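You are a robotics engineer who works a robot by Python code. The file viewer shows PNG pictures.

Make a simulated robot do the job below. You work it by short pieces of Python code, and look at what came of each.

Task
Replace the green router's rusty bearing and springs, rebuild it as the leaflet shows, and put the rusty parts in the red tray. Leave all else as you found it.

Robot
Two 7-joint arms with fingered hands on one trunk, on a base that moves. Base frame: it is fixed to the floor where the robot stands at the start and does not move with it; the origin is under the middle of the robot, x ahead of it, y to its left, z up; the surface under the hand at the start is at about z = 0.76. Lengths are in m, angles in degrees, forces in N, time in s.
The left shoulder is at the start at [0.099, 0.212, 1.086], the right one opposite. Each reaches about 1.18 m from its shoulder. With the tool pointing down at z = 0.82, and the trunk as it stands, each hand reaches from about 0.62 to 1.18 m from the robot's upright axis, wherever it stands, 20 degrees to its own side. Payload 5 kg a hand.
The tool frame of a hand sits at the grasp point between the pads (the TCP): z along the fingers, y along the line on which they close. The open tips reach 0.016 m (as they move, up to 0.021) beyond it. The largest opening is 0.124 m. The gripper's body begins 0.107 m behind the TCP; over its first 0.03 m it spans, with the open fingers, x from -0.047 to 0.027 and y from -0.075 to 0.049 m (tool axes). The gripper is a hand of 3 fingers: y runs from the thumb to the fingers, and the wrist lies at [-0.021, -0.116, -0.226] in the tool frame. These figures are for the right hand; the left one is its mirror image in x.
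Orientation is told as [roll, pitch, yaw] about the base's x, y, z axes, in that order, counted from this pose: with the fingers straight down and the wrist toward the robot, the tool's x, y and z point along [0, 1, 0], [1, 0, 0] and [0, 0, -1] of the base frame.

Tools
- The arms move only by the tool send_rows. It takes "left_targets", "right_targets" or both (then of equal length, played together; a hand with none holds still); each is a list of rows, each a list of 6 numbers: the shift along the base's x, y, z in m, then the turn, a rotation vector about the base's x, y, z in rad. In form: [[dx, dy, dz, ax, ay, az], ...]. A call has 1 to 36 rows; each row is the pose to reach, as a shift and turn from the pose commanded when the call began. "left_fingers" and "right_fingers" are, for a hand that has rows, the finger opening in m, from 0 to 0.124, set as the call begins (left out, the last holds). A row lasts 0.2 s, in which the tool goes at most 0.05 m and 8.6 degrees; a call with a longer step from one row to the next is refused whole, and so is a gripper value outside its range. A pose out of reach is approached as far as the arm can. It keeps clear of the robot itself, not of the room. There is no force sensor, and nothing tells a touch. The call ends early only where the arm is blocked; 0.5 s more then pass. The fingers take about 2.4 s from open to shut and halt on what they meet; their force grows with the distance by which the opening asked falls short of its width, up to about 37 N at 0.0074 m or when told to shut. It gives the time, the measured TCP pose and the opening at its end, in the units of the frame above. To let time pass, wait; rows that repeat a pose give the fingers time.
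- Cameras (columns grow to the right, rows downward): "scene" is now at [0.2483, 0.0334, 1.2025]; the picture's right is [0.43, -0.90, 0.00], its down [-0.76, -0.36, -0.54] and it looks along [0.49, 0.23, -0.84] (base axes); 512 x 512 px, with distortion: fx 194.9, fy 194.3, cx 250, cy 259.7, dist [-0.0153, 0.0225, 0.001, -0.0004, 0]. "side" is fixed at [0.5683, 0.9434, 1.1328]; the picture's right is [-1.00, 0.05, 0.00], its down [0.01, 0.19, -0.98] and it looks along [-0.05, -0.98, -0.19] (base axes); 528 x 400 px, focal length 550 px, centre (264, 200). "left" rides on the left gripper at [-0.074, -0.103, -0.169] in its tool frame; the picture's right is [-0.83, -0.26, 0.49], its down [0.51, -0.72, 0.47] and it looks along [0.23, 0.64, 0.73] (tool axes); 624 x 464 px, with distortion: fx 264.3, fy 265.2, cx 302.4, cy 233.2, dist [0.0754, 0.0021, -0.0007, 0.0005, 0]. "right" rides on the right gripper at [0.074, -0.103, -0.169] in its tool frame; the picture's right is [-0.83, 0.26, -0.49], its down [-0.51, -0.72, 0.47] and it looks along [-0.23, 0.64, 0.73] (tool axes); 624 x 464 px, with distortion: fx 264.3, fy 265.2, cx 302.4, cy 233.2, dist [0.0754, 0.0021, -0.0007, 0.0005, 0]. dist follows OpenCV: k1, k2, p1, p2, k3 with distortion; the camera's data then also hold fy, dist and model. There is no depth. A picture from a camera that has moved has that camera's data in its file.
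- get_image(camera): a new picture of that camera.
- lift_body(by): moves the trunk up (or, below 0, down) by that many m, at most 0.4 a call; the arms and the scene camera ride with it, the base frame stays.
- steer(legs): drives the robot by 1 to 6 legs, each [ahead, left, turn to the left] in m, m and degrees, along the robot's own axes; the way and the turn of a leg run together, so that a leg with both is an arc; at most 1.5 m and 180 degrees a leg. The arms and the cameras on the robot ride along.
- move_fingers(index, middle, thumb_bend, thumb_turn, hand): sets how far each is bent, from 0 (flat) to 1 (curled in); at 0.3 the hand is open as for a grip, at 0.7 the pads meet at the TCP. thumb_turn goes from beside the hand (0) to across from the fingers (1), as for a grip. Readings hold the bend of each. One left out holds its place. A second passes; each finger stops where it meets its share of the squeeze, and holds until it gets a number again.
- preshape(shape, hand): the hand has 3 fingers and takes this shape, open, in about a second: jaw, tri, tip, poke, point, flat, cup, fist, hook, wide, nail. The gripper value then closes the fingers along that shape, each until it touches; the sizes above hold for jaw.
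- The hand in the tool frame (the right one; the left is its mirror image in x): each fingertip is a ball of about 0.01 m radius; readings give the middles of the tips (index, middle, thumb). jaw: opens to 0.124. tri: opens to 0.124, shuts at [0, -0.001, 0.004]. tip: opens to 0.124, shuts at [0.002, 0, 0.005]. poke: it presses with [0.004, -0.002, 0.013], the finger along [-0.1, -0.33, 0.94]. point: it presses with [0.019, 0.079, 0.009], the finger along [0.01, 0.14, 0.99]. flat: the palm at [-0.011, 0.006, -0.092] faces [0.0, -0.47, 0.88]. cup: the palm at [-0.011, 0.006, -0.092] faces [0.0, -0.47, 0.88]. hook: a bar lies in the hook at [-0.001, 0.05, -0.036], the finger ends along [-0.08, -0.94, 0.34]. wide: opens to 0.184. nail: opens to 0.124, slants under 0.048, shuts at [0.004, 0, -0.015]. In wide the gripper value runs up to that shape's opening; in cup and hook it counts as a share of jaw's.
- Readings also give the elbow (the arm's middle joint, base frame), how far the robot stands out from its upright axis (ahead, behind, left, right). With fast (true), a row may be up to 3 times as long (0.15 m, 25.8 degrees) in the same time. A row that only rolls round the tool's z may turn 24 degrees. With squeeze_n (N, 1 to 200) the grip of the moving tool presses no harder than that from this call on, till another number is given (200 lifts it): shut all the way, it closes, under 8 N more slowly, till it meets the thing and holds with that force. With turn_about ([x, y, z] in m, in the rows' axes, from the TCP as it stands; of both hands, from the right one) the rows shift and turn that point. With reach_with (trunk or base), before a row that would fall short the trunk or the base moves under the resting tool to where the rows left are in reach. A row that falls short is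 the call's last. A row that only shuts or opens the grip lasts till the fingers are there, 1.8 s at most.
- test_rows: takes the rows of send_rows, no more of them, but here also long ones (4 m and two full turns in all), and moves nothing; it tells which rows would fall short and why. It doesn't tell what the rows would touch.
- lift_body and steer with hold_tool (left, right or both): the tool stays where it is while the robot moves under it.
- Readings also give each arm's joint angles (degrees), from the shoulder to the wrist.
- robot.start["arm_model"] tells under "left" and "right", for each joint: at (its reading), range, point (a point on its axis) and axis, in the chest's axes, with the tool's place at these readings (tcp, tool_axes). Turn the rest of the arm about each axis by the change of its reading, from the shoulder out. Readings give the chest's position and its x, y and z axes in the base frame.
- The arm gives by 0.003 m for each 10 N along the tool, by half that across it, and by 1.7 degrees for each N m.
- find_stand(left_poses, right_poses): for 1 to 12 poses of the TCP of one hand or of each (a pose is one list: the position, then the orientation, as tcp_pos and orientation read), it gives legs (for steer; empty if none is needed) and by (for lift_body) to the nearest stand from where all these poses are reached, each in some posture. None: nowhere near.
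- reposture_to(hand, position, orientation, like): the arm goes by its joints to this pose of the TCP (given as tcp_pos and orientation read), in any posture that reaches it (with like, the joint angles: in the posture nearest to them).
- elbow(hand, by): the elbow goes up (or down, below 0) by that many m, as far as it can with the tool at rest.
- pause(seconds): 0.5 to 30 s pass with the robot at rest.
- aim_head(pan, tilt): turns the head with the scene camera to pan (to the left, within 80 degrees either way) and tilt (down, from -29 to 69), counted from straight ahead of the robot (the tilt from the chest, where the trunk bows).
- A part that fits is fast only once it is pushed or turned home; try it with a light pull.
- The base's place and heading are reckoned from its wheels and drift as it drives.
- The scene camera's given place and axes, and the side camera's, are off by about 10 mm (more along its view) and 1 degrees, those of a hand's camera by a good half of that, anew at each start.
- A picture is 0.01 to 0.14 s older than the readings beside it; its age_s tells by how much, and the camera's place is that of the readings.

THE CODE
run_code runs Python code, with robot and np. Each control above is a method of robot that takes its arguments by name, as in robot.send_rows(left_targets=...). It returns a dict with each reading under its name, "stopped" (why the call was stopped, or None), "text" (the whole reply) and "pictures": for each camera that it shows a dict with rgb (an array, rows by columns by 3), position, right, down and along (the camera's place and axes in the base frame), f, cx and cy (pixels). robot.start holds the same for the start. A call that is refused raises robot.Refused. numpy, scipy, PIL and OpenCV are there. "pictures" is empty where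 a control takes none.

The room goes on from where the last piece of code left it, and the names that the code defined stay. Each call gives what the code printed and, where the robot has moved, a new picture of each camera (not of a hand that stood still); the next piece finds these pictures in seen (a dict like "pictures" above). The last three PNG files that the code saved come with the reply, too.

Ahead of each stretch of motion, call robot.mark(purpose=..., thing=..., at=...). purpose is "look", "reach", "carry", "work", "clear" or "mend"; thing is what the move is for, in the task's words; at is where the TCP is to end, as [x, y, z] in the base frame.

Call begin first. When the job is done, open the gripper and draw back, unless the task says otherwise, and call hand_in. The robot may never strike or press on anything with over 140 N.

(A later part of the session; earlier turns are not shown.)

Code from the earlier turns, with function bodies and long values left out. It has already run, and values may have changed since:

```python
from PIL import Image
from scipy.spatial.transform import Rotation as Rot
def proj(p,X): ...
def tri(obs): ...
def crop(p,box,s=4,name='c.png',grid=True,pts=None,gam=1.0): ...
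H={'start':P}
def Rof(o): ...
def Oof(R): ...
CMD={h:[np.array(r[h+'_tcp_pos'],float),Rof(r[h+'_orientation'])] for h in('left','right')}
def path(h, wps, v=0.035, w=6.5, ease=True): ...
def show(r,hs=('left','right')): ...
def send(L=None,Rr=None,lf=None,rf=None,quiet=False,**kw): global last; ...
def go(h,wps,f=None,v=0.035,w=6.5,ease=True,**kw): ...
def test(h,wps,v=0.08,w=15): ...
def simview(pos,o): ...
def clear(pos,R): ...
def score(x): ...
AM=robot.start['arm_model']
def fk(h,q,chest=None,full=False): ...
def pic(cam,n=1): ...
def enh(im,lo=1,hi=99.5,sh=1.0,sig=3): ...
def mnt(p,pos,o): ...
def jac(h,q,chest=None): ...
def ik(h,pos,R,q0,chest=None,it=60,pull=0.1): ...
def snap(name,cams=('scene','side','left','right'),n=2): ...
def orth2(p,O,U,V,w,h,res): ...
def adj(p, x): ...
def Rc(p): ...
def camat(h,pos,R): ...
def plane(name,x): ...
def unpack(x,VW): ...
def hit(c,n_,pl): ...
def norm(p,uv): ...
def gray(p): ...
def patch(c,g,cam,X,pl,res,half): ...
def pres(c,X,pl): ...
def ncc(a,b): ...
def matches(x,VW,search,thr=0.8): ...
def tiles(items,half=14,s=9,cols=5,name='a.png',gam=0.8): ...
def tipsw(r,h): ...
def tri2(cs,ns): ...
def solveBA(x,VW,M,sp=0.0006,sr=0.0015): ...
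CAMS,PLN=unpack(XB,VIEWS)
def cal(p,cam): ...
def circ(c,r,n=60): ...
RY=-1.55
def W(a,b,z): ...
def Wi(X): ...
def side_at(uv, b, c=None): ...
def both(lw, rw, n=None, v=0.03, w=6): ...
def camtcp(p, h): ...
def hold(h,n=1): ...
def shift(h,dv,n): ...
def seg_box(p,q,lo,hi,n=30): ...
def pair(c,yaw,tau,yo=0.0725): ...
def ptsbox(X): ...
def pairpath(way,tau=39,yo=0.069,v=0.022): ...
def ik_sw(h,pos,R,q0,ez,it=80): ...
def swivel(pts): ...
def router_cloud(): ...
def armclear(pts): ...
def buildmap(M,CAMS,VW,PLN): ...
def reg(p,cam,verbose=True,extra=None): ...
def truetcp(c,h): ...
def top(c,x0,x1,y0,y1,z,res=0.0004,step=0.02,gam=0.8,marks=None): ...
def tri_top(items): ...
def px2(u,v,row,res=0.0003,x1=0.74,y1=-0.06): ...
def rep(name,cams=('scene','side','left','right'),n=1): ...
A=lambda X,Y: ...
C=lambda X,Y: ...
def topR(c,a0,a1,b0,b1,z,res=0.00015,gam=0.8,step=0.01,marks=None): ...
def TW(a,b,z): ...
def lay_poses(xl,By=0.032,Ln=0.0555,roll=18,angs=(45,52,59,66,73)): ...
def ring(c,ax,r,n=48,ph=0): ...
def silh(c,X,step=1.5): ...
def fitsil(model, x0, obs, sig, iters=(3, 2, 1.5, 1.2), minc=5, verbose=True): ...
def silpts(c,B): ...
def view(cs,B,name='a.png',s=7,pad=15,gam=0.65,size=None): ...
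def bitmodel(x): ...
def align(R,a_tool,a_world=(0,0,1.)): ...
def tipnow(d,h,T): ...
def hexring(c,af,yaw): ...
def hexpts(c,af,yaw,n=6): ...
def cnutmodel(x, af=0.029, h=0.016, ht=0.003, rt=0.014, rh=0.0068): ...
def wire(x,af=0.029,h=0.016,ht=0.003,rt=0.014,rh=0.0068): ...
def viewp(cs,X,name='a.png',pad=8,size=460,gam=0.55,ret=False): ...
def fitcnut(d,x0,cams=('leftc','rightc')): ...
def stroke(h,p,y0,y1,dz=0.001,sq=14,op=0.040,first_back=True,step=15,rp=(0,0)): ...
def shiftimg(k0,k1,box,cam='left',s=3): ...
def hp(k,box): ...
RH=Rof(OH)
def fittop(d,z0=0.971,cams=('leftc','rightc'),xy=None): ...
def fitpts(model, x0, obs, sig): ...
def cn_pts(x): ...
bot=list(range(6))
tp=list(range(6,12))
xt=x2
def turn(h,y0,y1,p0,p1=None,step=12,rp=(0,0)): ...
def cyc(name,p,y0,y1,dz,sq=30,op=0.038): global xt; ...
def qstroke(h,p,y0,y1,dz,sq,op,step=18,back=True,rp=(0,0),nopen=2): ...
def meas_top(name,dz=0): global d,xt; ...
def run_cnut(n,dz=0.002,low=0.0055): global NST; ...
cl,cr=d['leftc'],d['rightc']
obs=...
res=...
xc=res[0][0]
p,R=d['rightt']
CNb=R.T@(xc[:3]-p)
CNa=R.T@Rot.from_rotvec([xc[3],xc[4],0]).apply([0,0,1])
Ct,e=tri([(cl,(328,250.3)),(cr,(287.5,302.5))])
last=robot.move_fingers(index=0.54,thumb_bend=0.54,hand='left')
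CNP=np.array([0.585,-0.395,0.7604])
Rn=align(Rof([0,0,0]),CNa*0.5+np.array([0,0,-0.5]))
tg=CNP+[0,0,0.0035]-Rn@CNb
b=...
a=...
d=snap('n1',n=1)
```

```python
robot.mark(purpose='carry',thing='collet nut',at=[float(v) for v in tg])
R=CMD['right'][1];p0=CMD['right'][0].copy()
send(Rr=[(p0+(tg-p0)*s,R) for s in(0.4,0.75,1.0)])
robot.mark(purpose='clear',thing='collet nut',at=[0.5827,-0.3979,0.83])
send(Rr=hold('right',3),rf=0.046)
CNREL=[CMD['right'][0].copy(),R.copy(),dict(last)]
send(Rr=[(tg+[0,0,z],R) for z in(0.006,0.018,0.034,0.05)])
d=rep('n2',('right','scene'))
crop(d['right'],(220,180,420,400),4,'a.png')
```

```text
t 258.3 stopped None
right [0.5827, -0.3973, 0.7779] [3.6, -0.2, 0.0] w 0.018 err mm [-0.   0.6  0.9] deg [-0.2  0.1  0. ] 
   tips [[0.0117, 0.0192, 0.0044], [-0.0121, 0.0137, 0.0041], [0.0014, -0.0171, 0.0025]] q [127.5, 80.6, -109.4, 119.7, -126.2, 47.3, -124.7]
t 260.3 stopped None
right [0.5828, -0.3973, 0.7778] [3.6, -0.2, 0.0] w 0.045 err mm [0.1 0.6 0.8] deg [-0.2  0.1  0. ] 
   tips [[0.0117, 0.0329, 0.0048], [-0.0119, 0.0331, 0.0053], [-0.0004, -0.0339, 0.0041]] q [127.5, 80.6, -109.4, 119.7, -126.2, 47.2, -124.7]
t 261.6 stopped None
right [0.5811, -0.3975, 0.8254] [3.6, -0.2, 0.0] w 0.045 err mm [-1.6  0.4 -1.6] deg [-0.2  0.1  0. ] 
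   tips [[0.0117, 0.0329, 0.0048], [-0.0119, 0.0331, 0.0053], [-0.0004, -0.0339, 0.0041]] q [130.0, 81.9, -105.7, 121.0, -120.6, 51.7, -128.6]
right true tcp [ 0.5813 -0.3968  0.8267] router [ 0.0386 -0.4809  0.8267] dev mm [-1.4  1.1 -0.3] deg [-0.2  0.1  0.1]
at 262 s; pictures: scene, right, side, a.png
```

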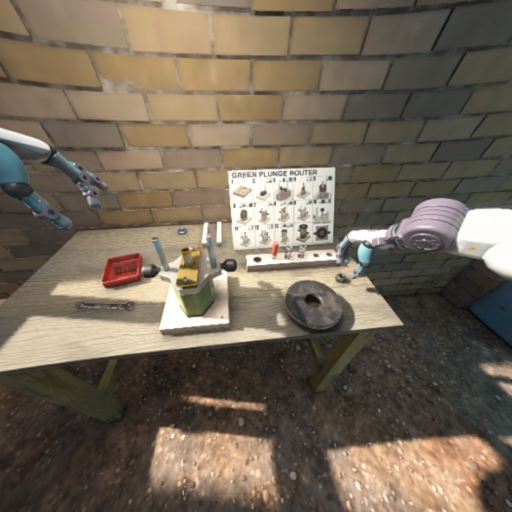

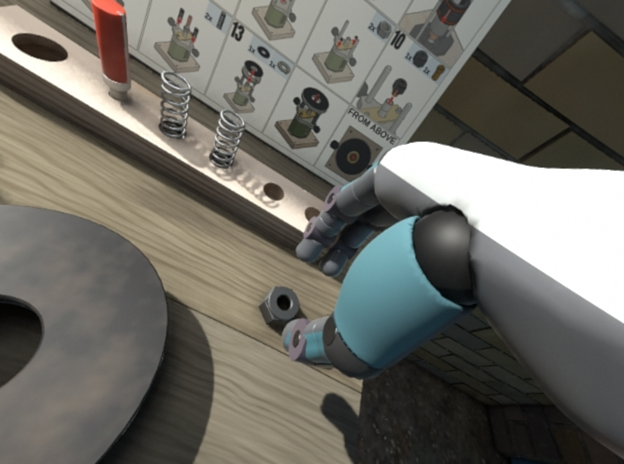

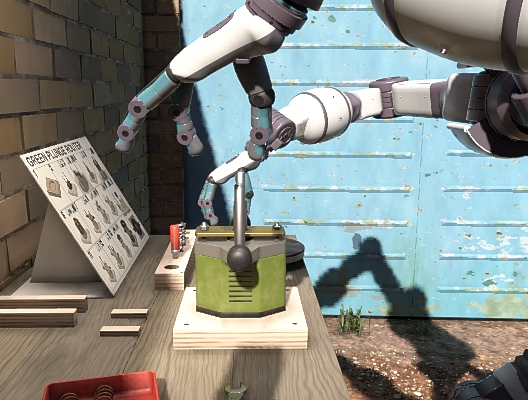

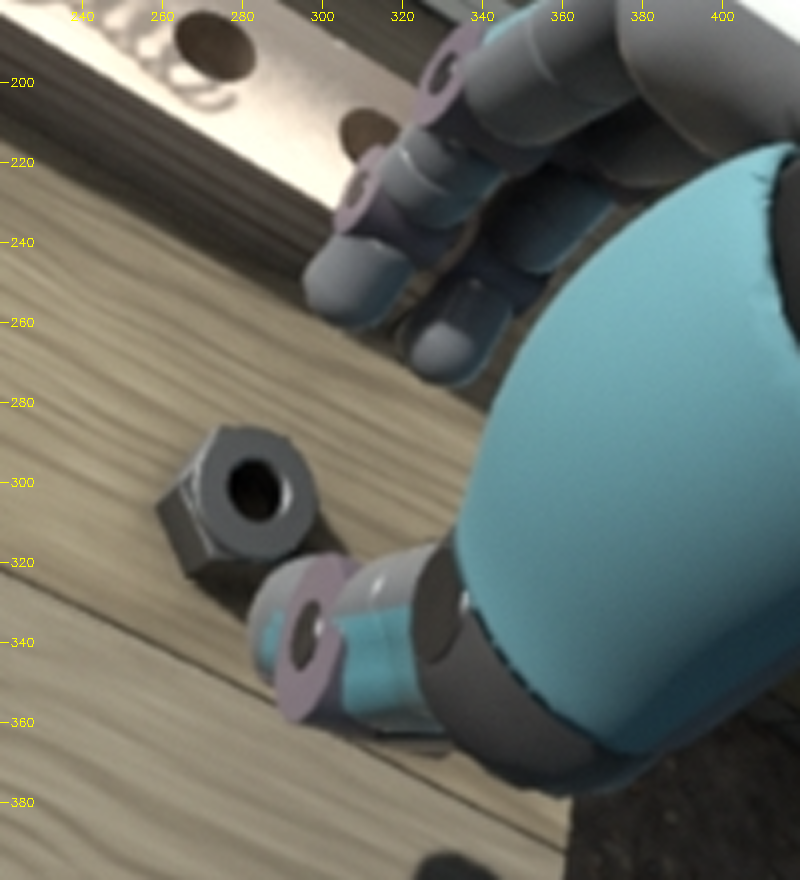

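```python
d=rep('n3',('left','right','side','scene'),n=3)
print([k for k in H['lf2'].keys()],[k for k in H['lf1'].keys()])
print(PLN['leaf'])
crop(d['left'],(390,220,540,370),6,'a.png')
crop(d['left'],(215,365,345,445),8,'b.png')
crop(d['side'],(185,205,295,255),9,'c.png')
```

```text
left true tcp [0.5823 0.2742 1.0707] router [0.0215 0.1898 1.0707] dev mm [ 1.5 -0.2  0.7] deg [-0.2  0.3 -0. ]
right true tcp [ 0.5813 -0.3968  0.8267] router [ 0.0386 -0.4809  0.8267] dev mm [-1.4  1.1 -0.3] deg [-0.2  0.1  0.1]
['position', 'right', 'down', 'along', 'f', 'cx', 'cy', 'fy', 'dist', 'model', 'age_s', 'rgb'] ['position', 'right', 'down', 'along', 'f', 'cx', 'cy', 'fy', 'dist', 'model', 'age_s', 'rgb']
(array([ 0.9408, -0.039 ,  1.0285]), array([-0.0084, -1.    ,  0.0049]), array([-0.4991, -0.    , -0.8665]), array([ 0.8665, -0.0097, -0.4991]))
at 262 s; pictures: a.png, b.png, c.png
```

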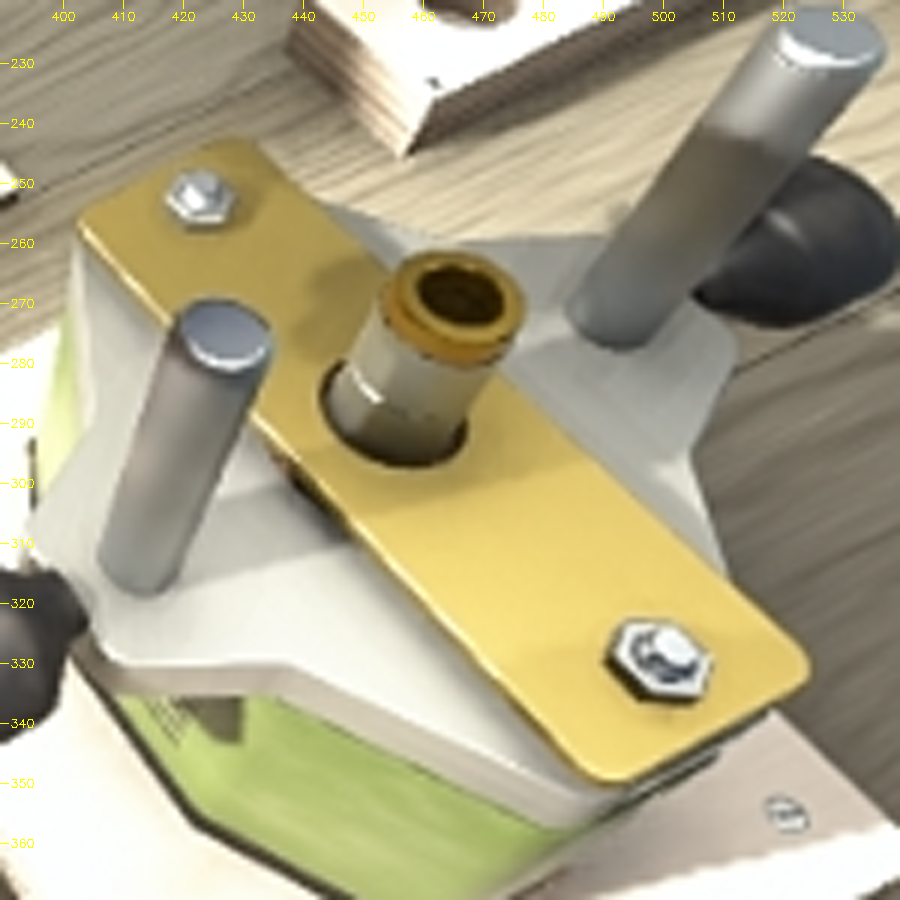

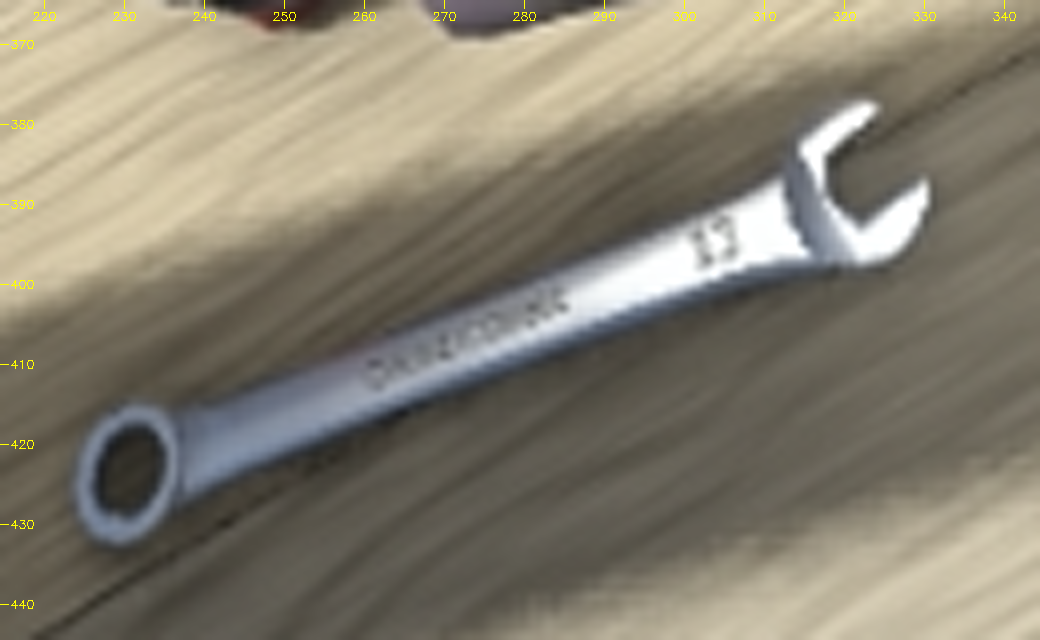

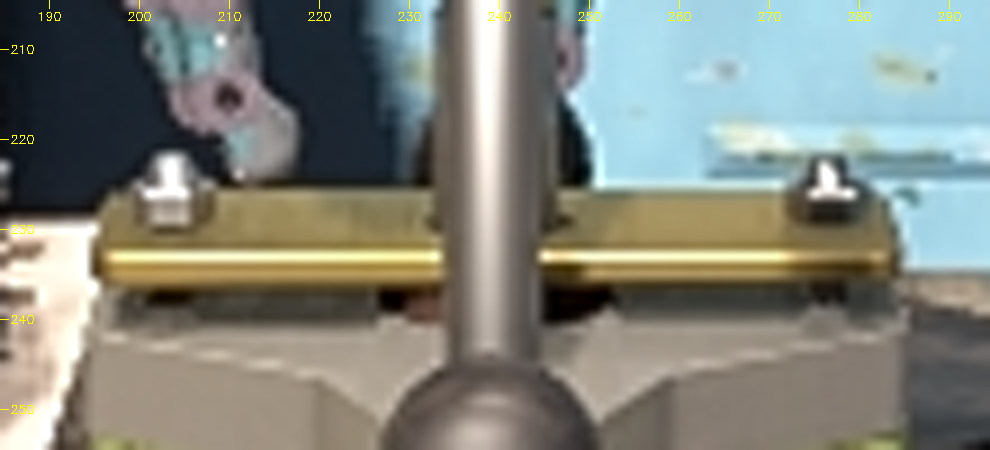

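```python
O,U,V,Nn=PLN['leaf']
im=orth2(d['leftc'],O,U,V,0.44,0.32,0.0005)[0];Image.fromarray(im).save('a.png')
X9=O+U*0.30+V*0.16
cands=[]
for k,dd in H.items():
    if not isinstance(dd,dict): continue
    for cam in('left','right'):
        if cam in dd and isinstance(dd[cam],dict) and 'rgb' in dd[cam]:
            c=cal(dd[cam],cam)
            if (X9-c['position'])@Rc(c)[2]<0.05: continue
            p=proj(c,np.array([X9,X9+U*0.01,X9+V*0.01]))
            if 20<p[0,0]<604 and 20<p[0,1]<444:
                cands.append((abs(np.cross(p[1]-p[0],p[2]-p[0]))**.5,k,cam))
cands.sort(reverse=True);print(cands[:12])
T=[]
for s,k,cam in cands[:6]:
    T.append(orth2(cal(H[k][cam],cam),O+U*0.17+V*0.11,U,V,0.18,0.11,0.0003)[0])
Image.fromarray(np.vstack([np.hstack(T[i:i+2]) for i in(0,2,4)])).save('b.png')
```

```text
[(np.float64(9.683623549379266), 'n3', 'right'), (np.float64(9.683623549379266), 'n2', 'right'), (np.float64(9.12132090717806), 'b0', 'right'), (np.float64(9.034525661143993), 'g7', 'right'), (np.float64(8.483989210581793), 'c4', 'right'), (np.float64(8.465842103038225), 'c6', 'right'), (np.float64(8.443870288656585), 'c5', 'right'), (np.float64(8.16112190161149), 't6', 'right'), (np.float64(8.099902673901285), 'g9', 'right'), (np.float64(8.002126520998184), 'g5', 'right'), (np.float64(7.76925966826602), 't5', 'right'), (np.float64(7.522469496249932), 't4', 'right')]
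at 262 s; pictures: a.png, b.png
```

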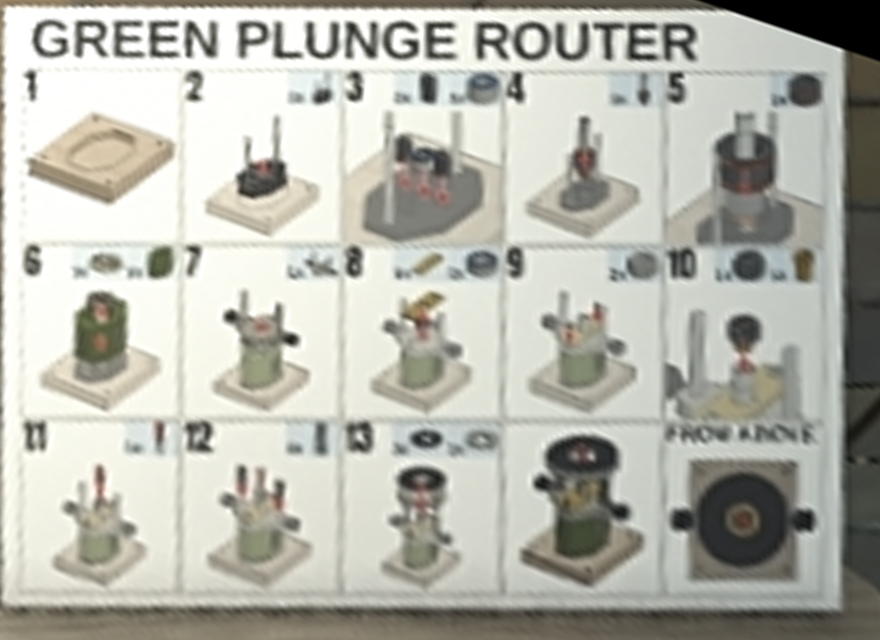

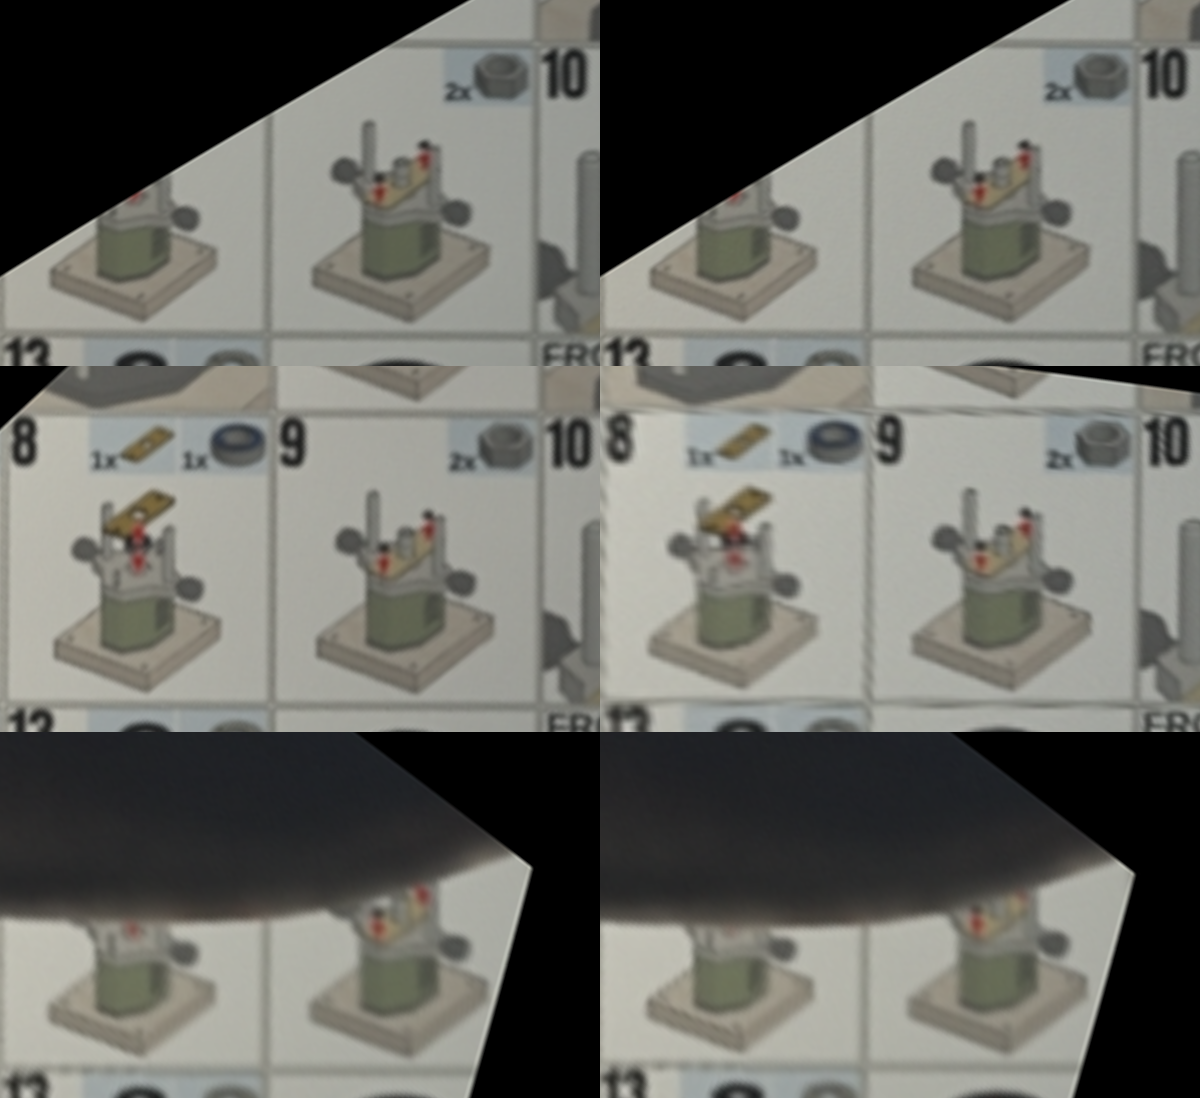

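```python
np.set_printoptions(linewidth=160,suppress=True)
print(AM['right']['range'],AM['left']['range'])
for h,sg in(('right',-1),('left',1)):
  for a in(0.058,-0.058):
    P_=W(a,0,0.935);q=np.array(last[h+'_joint angles'])
    q,e,m,pts=ik(h,P_,Rof([0,0,0]),q,it=150);q0=q.copy()
    out={}
    for dr in(1,-1):
        q=q0.copy()
        for y in range(0,dr*241,dr*10):
            q,e,m,pts=ik(h,P_,Rof([0,0,y]),q,it=60)
            if y%30==0: out[y]=(q.round(0),round(e,4),round(m),pts[3].round(2))
            if e>0.002: break
    print(h,a)
    for y in sorted(out): print('  ',y,*out[y])
```

```text
[[-66.0, 170.0], [-23.0, 147.0], [-147.0, 147.0], [2.0, 144.0], [-164.0, 164.0], [-115.0, 115.0], [-172.0, 172.0]] [[-66.0, 170.0], [-23.0, 147.0], [-147.0, 147.0], [2.0, 144.0], [-164.0, 164.0], [-115.0, 115.0], [-172.0, 172.0]]
right 0.058
   -240 [128.  25. -91.  87. -54.  72. 117.] 0.0 42 [ 0.45 -0.38  1.15]
   -210 [132.  17. -97.  77. -45.  88.  88.] 0.0 27 [ 0.47 -0.32  1.18]
   -180 [ 138.    9. -107.   71.  -41.  100.   59.] 0.0 15 [ 0.47 -0.25  1.22]
   -150 [ 143.    2. -115.   71.  -45.  107.   31.] 0.0 8 [ 0.46 -0.2   1.26]
   -120 [ 147.   -0. -118.   77.  -56.  107.    6.] 0.0 8 [ 0.45 -0.18  1.29]
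   -90 [ 149.    1. -117.   87.  -72.  104.  -16.] 0.0 11 [ 0.45 -0.19  1.31]
   -60 [ 148.    7. -112.   98.  -90.   99.  -36.] 0.0 16 [ 0.45 -0.24  1.3 ]
   -30 [ 143.   15. -105.  108. -107.   94.  -59.] 0.0 21 [ 0.45 -0.3   1.27]
   0 [ 136.   24.  -97.  113. -119.   84.  -88.] 0.0 31 [ 0.45 -0.38  1.21]
   30 [ 130.   31.  -92.  114. -116.   68. -121.] 0.0 30 [ 0.43 -0.43  1.16]
   60 [ 129.   33.  -91.  108.  -96.   54. -162.] 0.0 10 [ 0.42 -0.44  1.16]
right -0.058
   -240 [129.  30. -91. 107. -58.  64. 130.] 0.0 37 [ 0.43 -0.42  1.16]
   -210 [130.  23. -92.  98. -49.  81. 101.] 0.0 34 [ 0.45 -0.37  1.16]
   -180 [ 136.   16. -100.   92.  -43.   93.   73.] 0.0 22 [ 0.47 -0.31  1.21]
   -150 [ 143.    9. -108.   92.  -45.  101.   46.] 0.0 14 [ 0.46 -0.25  1.26]
   -120 [ 149.    4. -112.   95.  -53.  104.   21.] 0.0 11 [ 0.45 -0.21  1.31]
   -90 [ 152.    3. -112.  103.  -67.  103.   -1.] 0.0 12 [ 0.44 -0.21  1.33]
   -60 [ 151.    7. -110.  113.  -83.  100.  -21.] 0.0 15 [ 0.44 -0.23  1.33]
   -30 [ 148.   14. -106.  122. -102.   96.  -45.] 0.0 19 [ 0.44 -0.29  1.3 ]
   0 [ 140.   23.  -99.  128. -116.   89.  -74.] 0.0 16 [ 0.44 -0.37  1.24]
   30 [ 131.   32.  -91.  129. -119.   75. -108.] 0.0 15 [ 0.43 -0.43  1.17]
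   60 [ 130.   36.  -91.  125. -105.   58. -146.] 0.0 19 [ 0.41 -0.46  1.16]
left 0.058
   -240 [ 141.   22. -108.   92.  109. -115. -172.] 0.0046 0 [0.45 0.36 1.24]
   -210 [ 140.   22. -109.   85.  124. -111. -150.] 0.0 4 [0.45 0.36 1.24]
   -180 [ 134.   27. -101.   82.  130. -107. -123.] 0.0 8 [0.44 0.4  1.19]
   -150 [125.  34. -86.  85. 127. -98. -94.] 0.0 17 [0.42 0.45 1.13]
   -120 [115.  39. -71.  93. 117. -88. -65.] 0.0 27 [0.39 0.49 1.07]
   -90 [111.  45. -67. 103. 105. -74. -35.] 0.0 41 [0.36 0.53 1.05]
   -60 [114.  50. -73. 113.  87. -64.   2.] 0.0 31 [0.34 0.56 1.07]
   -30 [120.  50. -79. 120.  67. -69.  43.] 0.0 24 [0.34 0.56 1.1 ]
   0 [127.  45. -88. 123.  57. -85.  78.] 0.0 21 [0.37 0.53 1.14]
   30 [ 138.   37. -101.  119.   64.  -96.  111.] 0.0 19 [0.4  0.47 1.21]
   60 [ 147.   28. -111.  112.   81. -102.  139.] 0.0 13 [0.42 0.4  1.28]
   90 [ 152.   20. -120.  102.  101. -102.  161.] 0.0 11 [0.42 0.35 1.32]
   120 [ 163.    7. -141.   92.  132.  -91.  172.] 0.0027 0 [0.4  0.25 1.4 ]
left -0.058
   -240 [ 145.   26. -109.  111.  117. -110. -160.] 0.0 5 [0.43 0.39 1.27]
   -210 [ 141.   29. -105.  105.  127. -107. -136.] 0.0 8 [0.43 0.42 1.23]
   -180 [ 132.   35.  -95.  103.  131. -101. -109.] 0.0 14 [0.41 0.46 1.17]
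   -150 [121.  42. -80. 106. 126. -94. -82.] 0.0 21 [0.39 0.5  1.1 ]
   -120 [111.  47. -68. 113. 117. -83. -55.] 0.0 31 [0.35 0.54 1.05]
   -90 [111.  54. -68. 121. 104. -69. -25.] 0.0 23 [0.31 0.58 1.06]
   -60 [115.  58. -74. 130.  84. -63.  13.] 0.0 14 [0.29 0.6  1.09]
   -30 [122.  56. -81. 137.  65. -73.  54.] 0.0 7 [0.3  0.59 1.11]
   0 [131.  49. -91. 139.  59. -89.  90.] 0.0 5 [0.34 0.55 1.16]
   30 [ 143.   38. -104.  135.   69. -100.  125.] 0.0 9 [0.38 0.48 1.24]
   60 [ 151.   29. -112.  128.   87. -103.  153.] 0.0 12 [0.4  0.42 1.3 ]
   90 [ 160.   20. -124.  119.  109.  -96.  172.] 0.0044 0 [0.39 0.35 1.38]
at 262 s; pictures: none, as the robot has not moved
```

```python
NF=W(0.058,0,0);NN=W(-0.058,0,0)
def npose(N,yaw,z,off=0.002):
    R=Rof([0,0,yaw]);p=np.array(N,float)+off*R[:,1];p[2]=z;return p,R
p1,R1=npose(NF,RY-90,0.975)
robot.mark(purpose='reach',thing='far stud nut',at=[float(v) for v in npose(NF,RY-90,0.935)[0]])
last=robot.preshape(shape='tri',hand='left')
wps=[(np.r_[p1[0],p1[1]+0.05,1.055],[-5,0,RY-70]),(np.r_[p1[:2],1.02],R1),(p1,R1)]
print(test('left',wps))
go('left',wps,f=0.026,v=0.03,w=7.5)
d=rep('n4',('left','side','scene'),n=2)
crop(d['left'],(220,200,420,400),5,'a.png',pts=proj(d['leftc'],np.vstack([hexring(W(0.058,0,0.9275),0.013,RY),circ(W(0.058,0,0.933),0.004,12)])))
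crop(d['side'],(140,100,300,260),6,'b.png')
```

```text
every row is in reach
left fingertips at the last pose, as now bent (base frame): [[0.6, 0.012, 0.971], [0.625, 0.008, 0.97], [0.616, 0.153, 0.972]]
t 265.9 stopped None
left [0.616, 0.0827, 0.9743] [-0.3, -0.1, -91.5] w 0.0254 err mm [ 2.4  1.3 -0.7] deg [-0.1  0.3  0. ] 
   tips [[-0.0122, 0.0235, 0.005], [0.0117, 0.0225, 0.0051], [0.0001, -0.0231, 0.0043]] q [122.2, 46.2, -77.5, 100.9, 113.1, -71.4, -38.2]
left true tcp [0.6153 0.0812 0.974 ] router [ 0.0597 -0.0022  0.974 ] dev mm [ 1.7 -0.3 -1. ] deg [-0.   0.2  0.2]
at 266 s; pictures: scene, left, side, a.png, b.png
```

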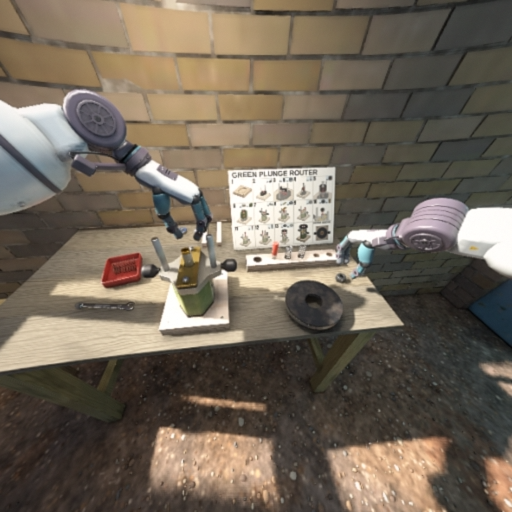

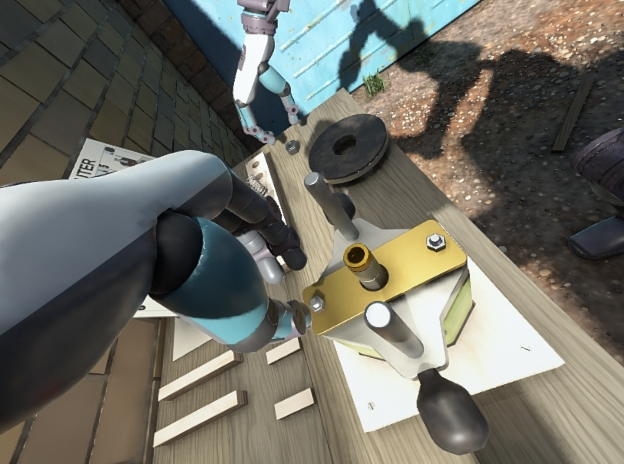

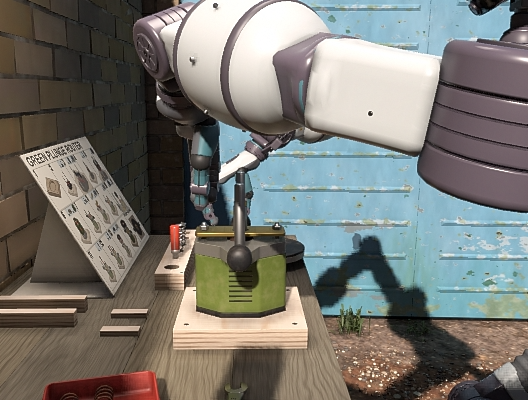

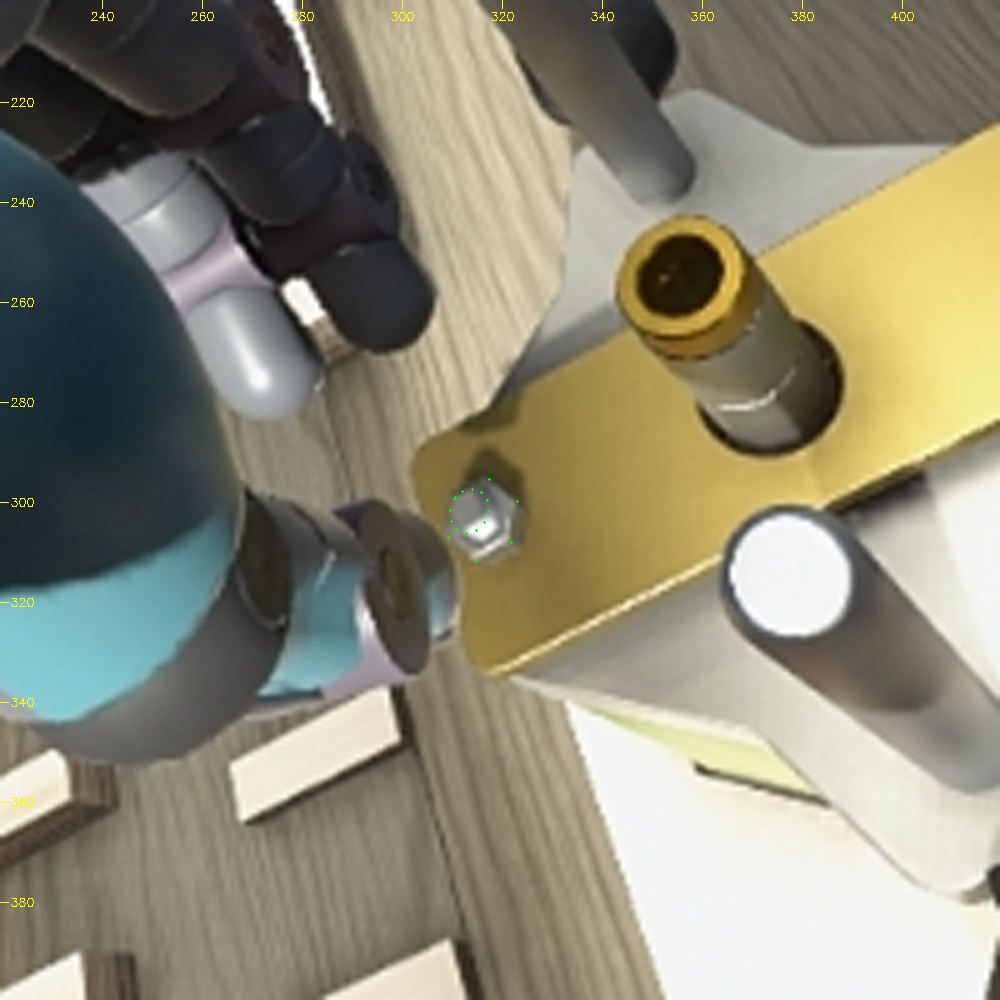

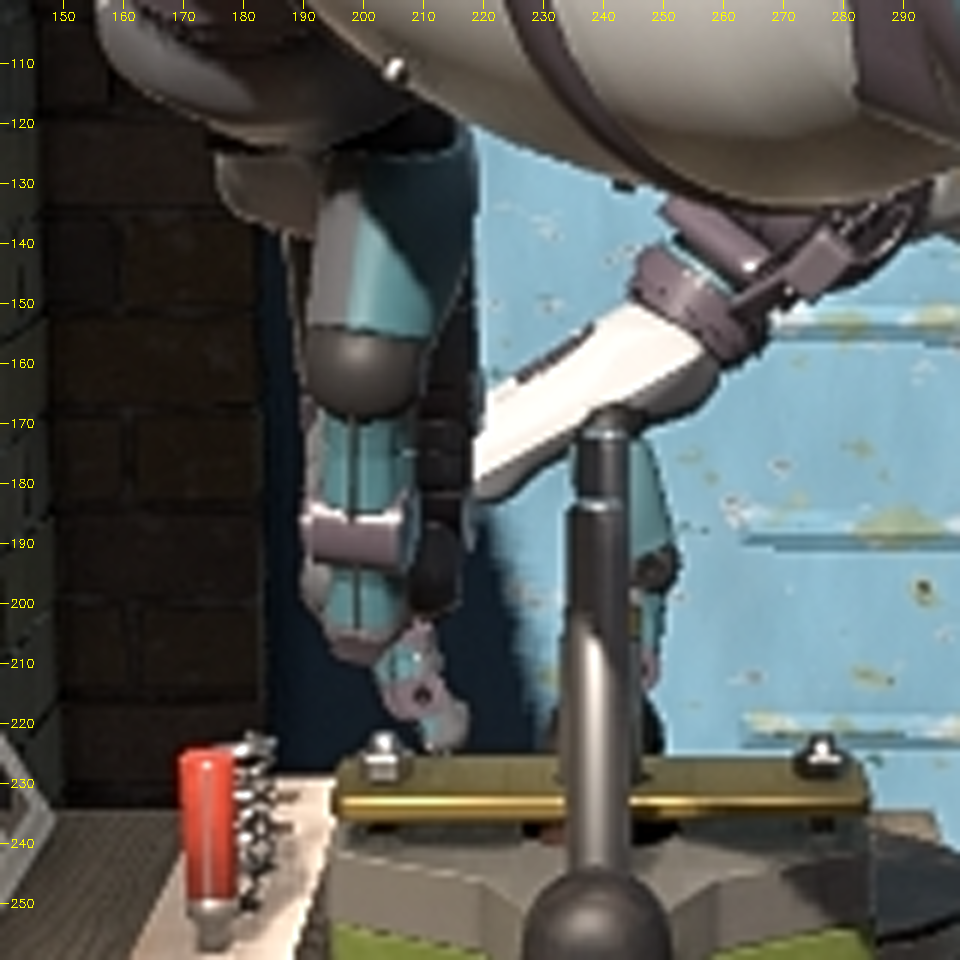

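```python
def S_(h,ps,f=None,**k):
    return send(L=ps,lf=f,quiet=True,**k) if h=='left' else send(Rr=ps,rf=f,quiet=True,**k)
def nsweep(N,y0,y1,z0,z1,step=18,off=0.002,cor=lambda y:np.zeros(3)):
    n=max(1,int(np.ceil(abs(y1-y0)/step)));o=[]
    for i in range(1,n+1):
        y=y0+(y1-y0)*i/n;p,R=npose(N,y,z0+(z1-z0)*i/n,off);o.append((p+cor(y),R))
    return o
def tips(h):
    R=Rof(last[h+'_orientation']);return np.array([Wi(np.array(last[h+'_tcp_pos'])+R@t) for t in np.array(last[h+'_fingertips'])])
c0=np.array([-0.0015,0,0.0005])
p,R=npose(NF,RY-90,0.9355)
go('left',[(p+c0,R)],v=0.012)
d=rep('n5',('left',));print(tips('left'))
```

```text
t 267.4 stopped None
left [0.6128, 0.0834, 0.9373] [-0.3, -0.1, -91.5] w 0.0254 err mm [0.7 2.  1.3] deg [-0.1  0.3  0. ] 
   tips [[-0.0122, 0.0235, 0.005], [0.0117, 0.0225, 0.0051], [0.0001, -0.0231, 0.0043]] q [119.2, 46.8, -78.6, 102.0, 111.1, -68.8, -39.2]
left true tcp [0.6129 0.0815 0.936 ] router [ 0.0572 -0.002   0.936 ] dev mm [ 0.7  0.  -0. ] deg [-0.1  0.2  0.1]
[[ 0.0449 -0.0236  0.9324]
 [ 0.0688 -0.0226  0.9322]
 [ 0.0572  0.023   0.933 ]]
at 268 s; pictures: scene, left, side
```

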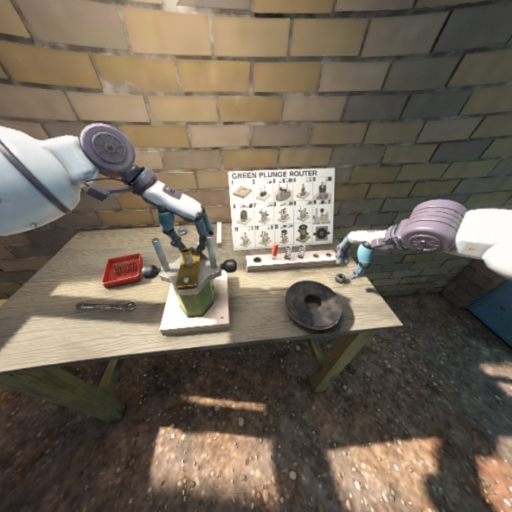

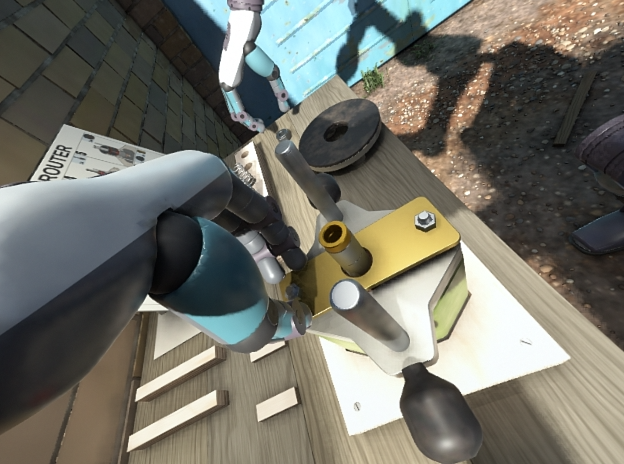

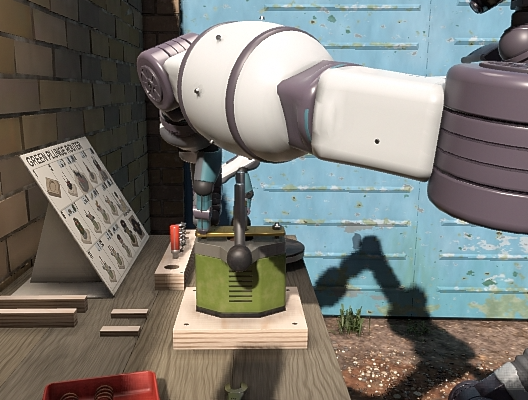

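```python
robot.mark(purpose='work',thing='far stud nut',at=[float(v) for v in npose(NF,RY,0.935)[0]])
send(L=shift('left',[0.0005,0,-0.0008],1),quiet=True)
send(L=hold('left',1),lf=0.0,squeeze_n=37)
print(last['left_bend']);print(tips('left'))
d=rep('n6',('left','side'),n=2);p,R=d['leftt'];print(np.array([Wi(p+R@t) for t in np.array(last['left_fingertips'])]))
crop(d['left'],(240,240,340,340),9,'a.png',gam=0.6)
```

```text
t 269.0 stopped None
left [0.6133, 0.0814, 0.9371] [-0.3, -0.2, -91.4] w 0.0078 err mm [ 0.7 -0.   1.9] deg [-0.2  0.3  0.1] 
   tips [[-0.0135, 0.0119, 0.0051], [0.013, 0.0106, 0.0044], [-0.0007, -0.0217, 0.0036]] q [119.1, 46.8, -78.6, 102.0, 111.0, -68.7, -39.2]
[0.67, 0.7, 0.65, 1.0]
[[ 0.0442 -0.014   0.9321]
 [ 0.0707 -0.0126  0.9327]
 [ 0.0569  0.0196  0.9334]]
left true tcp [0.6129 0.0811 0.9362] router [ 0.0573 -0.0024  0.9362] dev mm [ 0.3 -0.4  1. ] deg [-0.1  0.1  0.2]
[[ 0.0438 -0.0144  0.9312]
 [ 0.0703 -0.013   0.9318]
 [ 0.0565  0.0193  0.9326]]
at 269 s; pictures: scene, left, side, a.png
```

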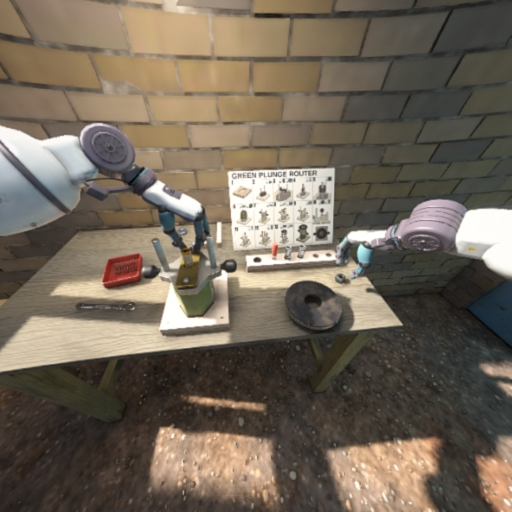

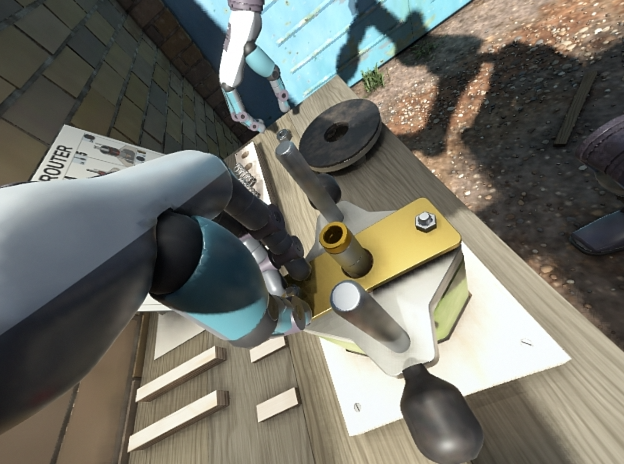

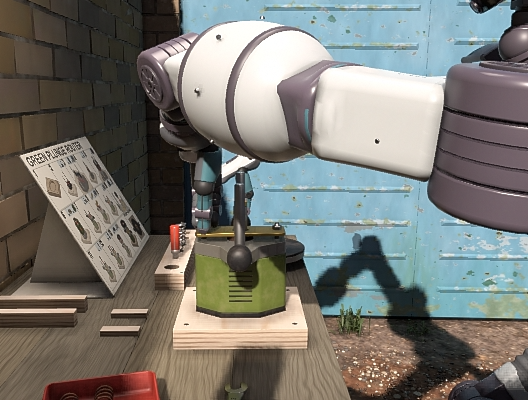

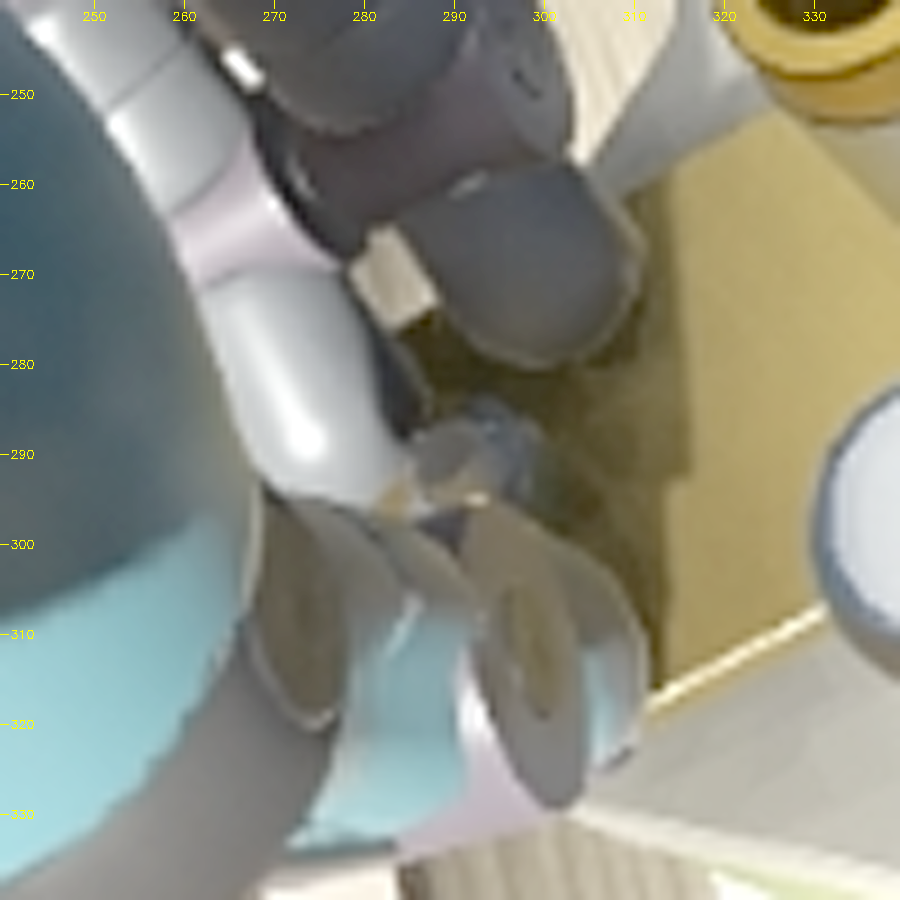

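```python
def ballpts(c,X,r,n=40):
    v=X-c['position'];D=np.linalg.norm(v);return ring(X,v/D,r,n)
def showtips(d,h,box,s=9,name='a.png',r=0.01,extra=None,cam=None,gam=0.6):
    p,R=d[h+'t'];c=d[(cam or h)+'c'];T=[p+R@t for t in np.array(d['r'][h+'_fingertips'])]
    X=np.vstack([ballpts(c,t,r) for t in T]+([extra] if extra is not None else []))
    return crop(c,box,s,name,pts=proj(c,X),gam=gam)
ex=np.vstack([hexpts(W(0.058,0,0.9275),0.013,RY,3),circ(W(0.058,0,0.933),0.004,12)])
a=showtips(H['n6'],'left',(250,235,330,335),8,None,extra=ex);b=showtips(H['n5'],'left',(250,235,330,335),8,None,extra=ex)
Image.fromarray(np.hstack([b,a])).save('a.png')
showtips(H['n6'],'left',(180,190,230,245),14,'b.png',extra=ex,cam='side')
print(last['text'])
```

```text
clock: 269.0
left_tcp_pos: [0.6133, 0.0814, 0.9371]
left_orientation: [-0.3, -0.2, -91.4]
left_gripper_width: 0.0078
left_shape: tri
left_bend: [0.67, 0.7, 0.65, 1.0]
left_fingertips: [[-0.0135, 0.0119, 0.0051], [0.013, 0.0106, 0.0044], [-0.0007, -0.0217, 0.0036]]
left_joint angles: [119.1, 46.8, -78.6, 102.0, 111.0, -68.7, -39.2]
left_elbow: [0.358, 0.5338, 1.1005]
right_tcp_pos: [0.5801, -0.398, 0.8255]
right_orientation: [3.6, -0.2, 0.0]
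right_gripper_width: 0.045
right_shape: tri
right_bend: [0.55, 0.55, 0.56, 1.0]
right_fingertips: [[0.0117, 0.0329, 0.0048], [-0.0119, 0.0331, 0.0053], [-0.0004, -0.0339, 0.0041]]
right_joint angles: [135.8, 81.5, -112.5, 121.0, -120.7, 50.6, -127.8]
right_elbow: [0.1082, -0.6804, 1.1324]
left joints allow a turn about the tool's z of: [140.0, -190.0]
trunk travel left (down, up): [-0.312, 0.251]
robot x, y, heading: [-0.0869, -0.0026, -0.0]
stands out: [0.789, 0.291, 0.623, 0.764]
chest position: [-0.0133, -0.001, 1.1351]
chest axes: [[0.8267, -0.0021, -0.5627], [0.0027, 1.0, 0.0002], [0.5627, -0.0017, 0.8267]]
head pan, tilt: [-8.0, 42.1]
at 269 s; pictures: a.png, b.png
```

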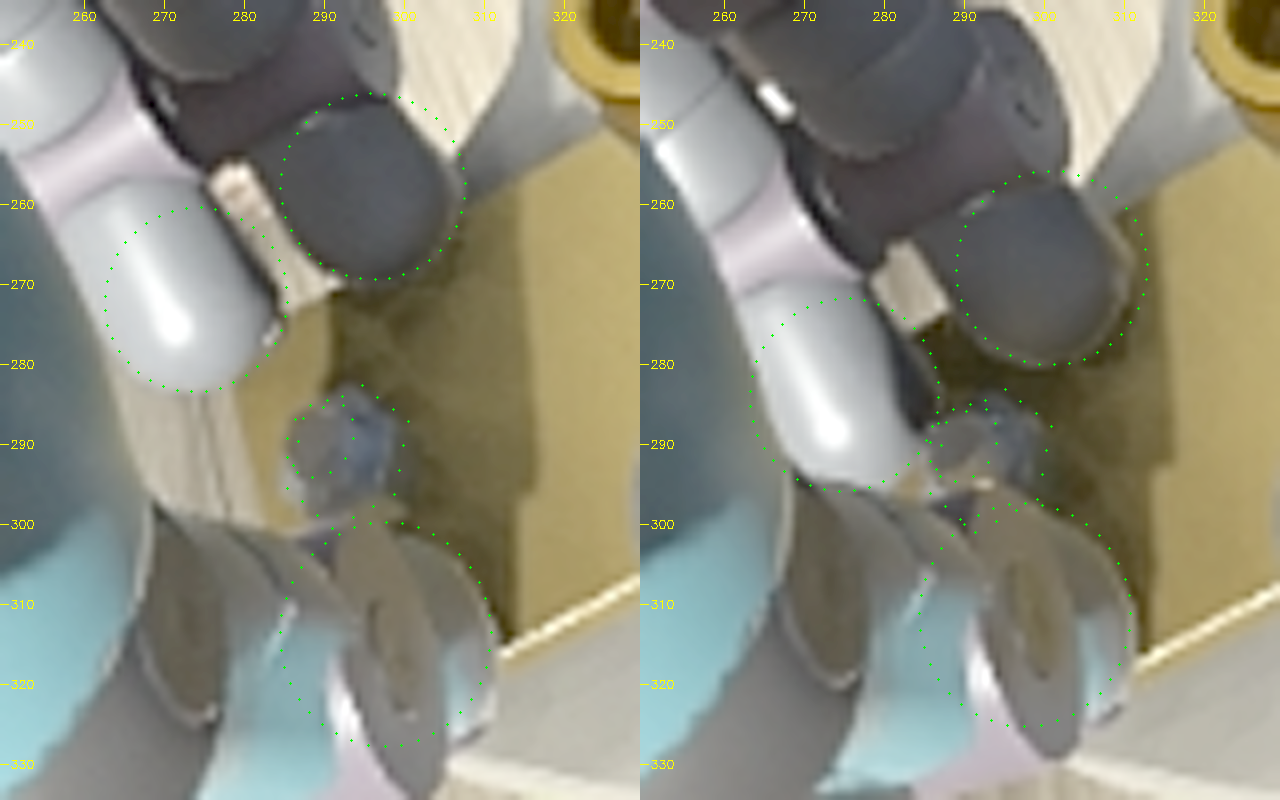

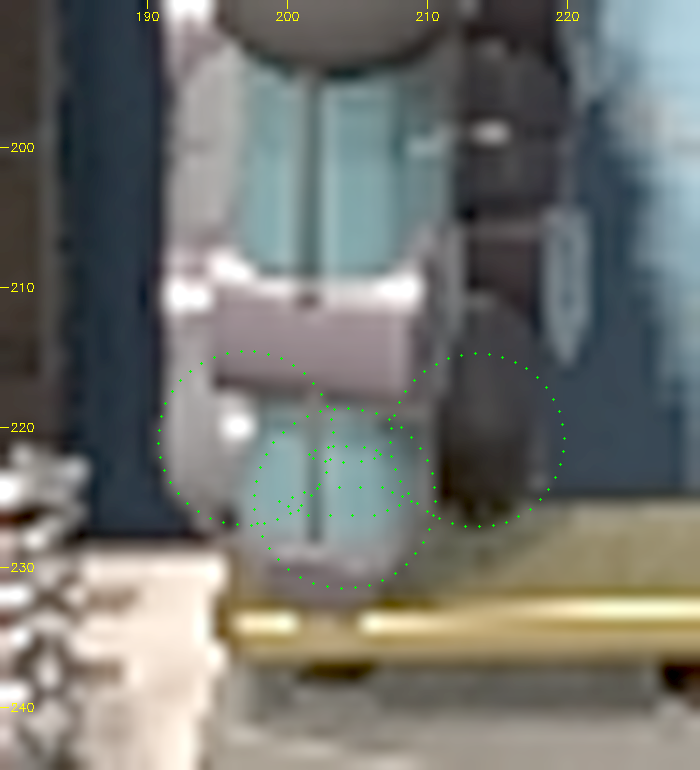

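```python
send(L=shift('left',[0.0003,0.0005,0.0026],2)+[(CMD['left'][0]+[0.0003,0.0005,0.0026],CMD['left'][1])]*2)
print(last['left_bend'])
d=rep('n7',('left','side'),n=2);p,R=d['leftt'];print(np.array([Wi(p+R@t) for t in np.array(last['left_fingertips'])]))
a=showtips(d,'left',(250,235,330,335),8,'a.png',extra=ex)
showtips(d,'left',(180,190,230,245),14,'b.png',extra=ex,cam='side');
```

```text
t 270.3 stopped None
left [0.6142, 0.0839, 0.9371] [-0.2, -0.1, -91.5] w 0.001 err mm [ 1.3  2.  -0.7] deg [-0.1  0.2  0. ] 
   tips [[-0.0113, 0.0054, 0.0043], [0.0134, 0.0055, 0.0042], [-0.0017, -0.0105, 0.0029]] q [119.2, 46.8, -78.4, 101.9, 111.1, -69.0, -39.3]
[0.71, 0.71, 0.68, 1.0]
left true tcp [0.6133 0.0819 0.9376] router [ 0.0577 -0.0016  0.9376] dev mm [ 0.4 -0.1 -0.2] deg [-0.1  0.2  0.2]
[[ 0.0464 -0.007   0.9334]
 [ 0.0711 -0.007   0.9334]
 [ 0.0559  0.0089  0.9347]]
at 270 s; pictures: scene, left, side, a.png, b.png
```

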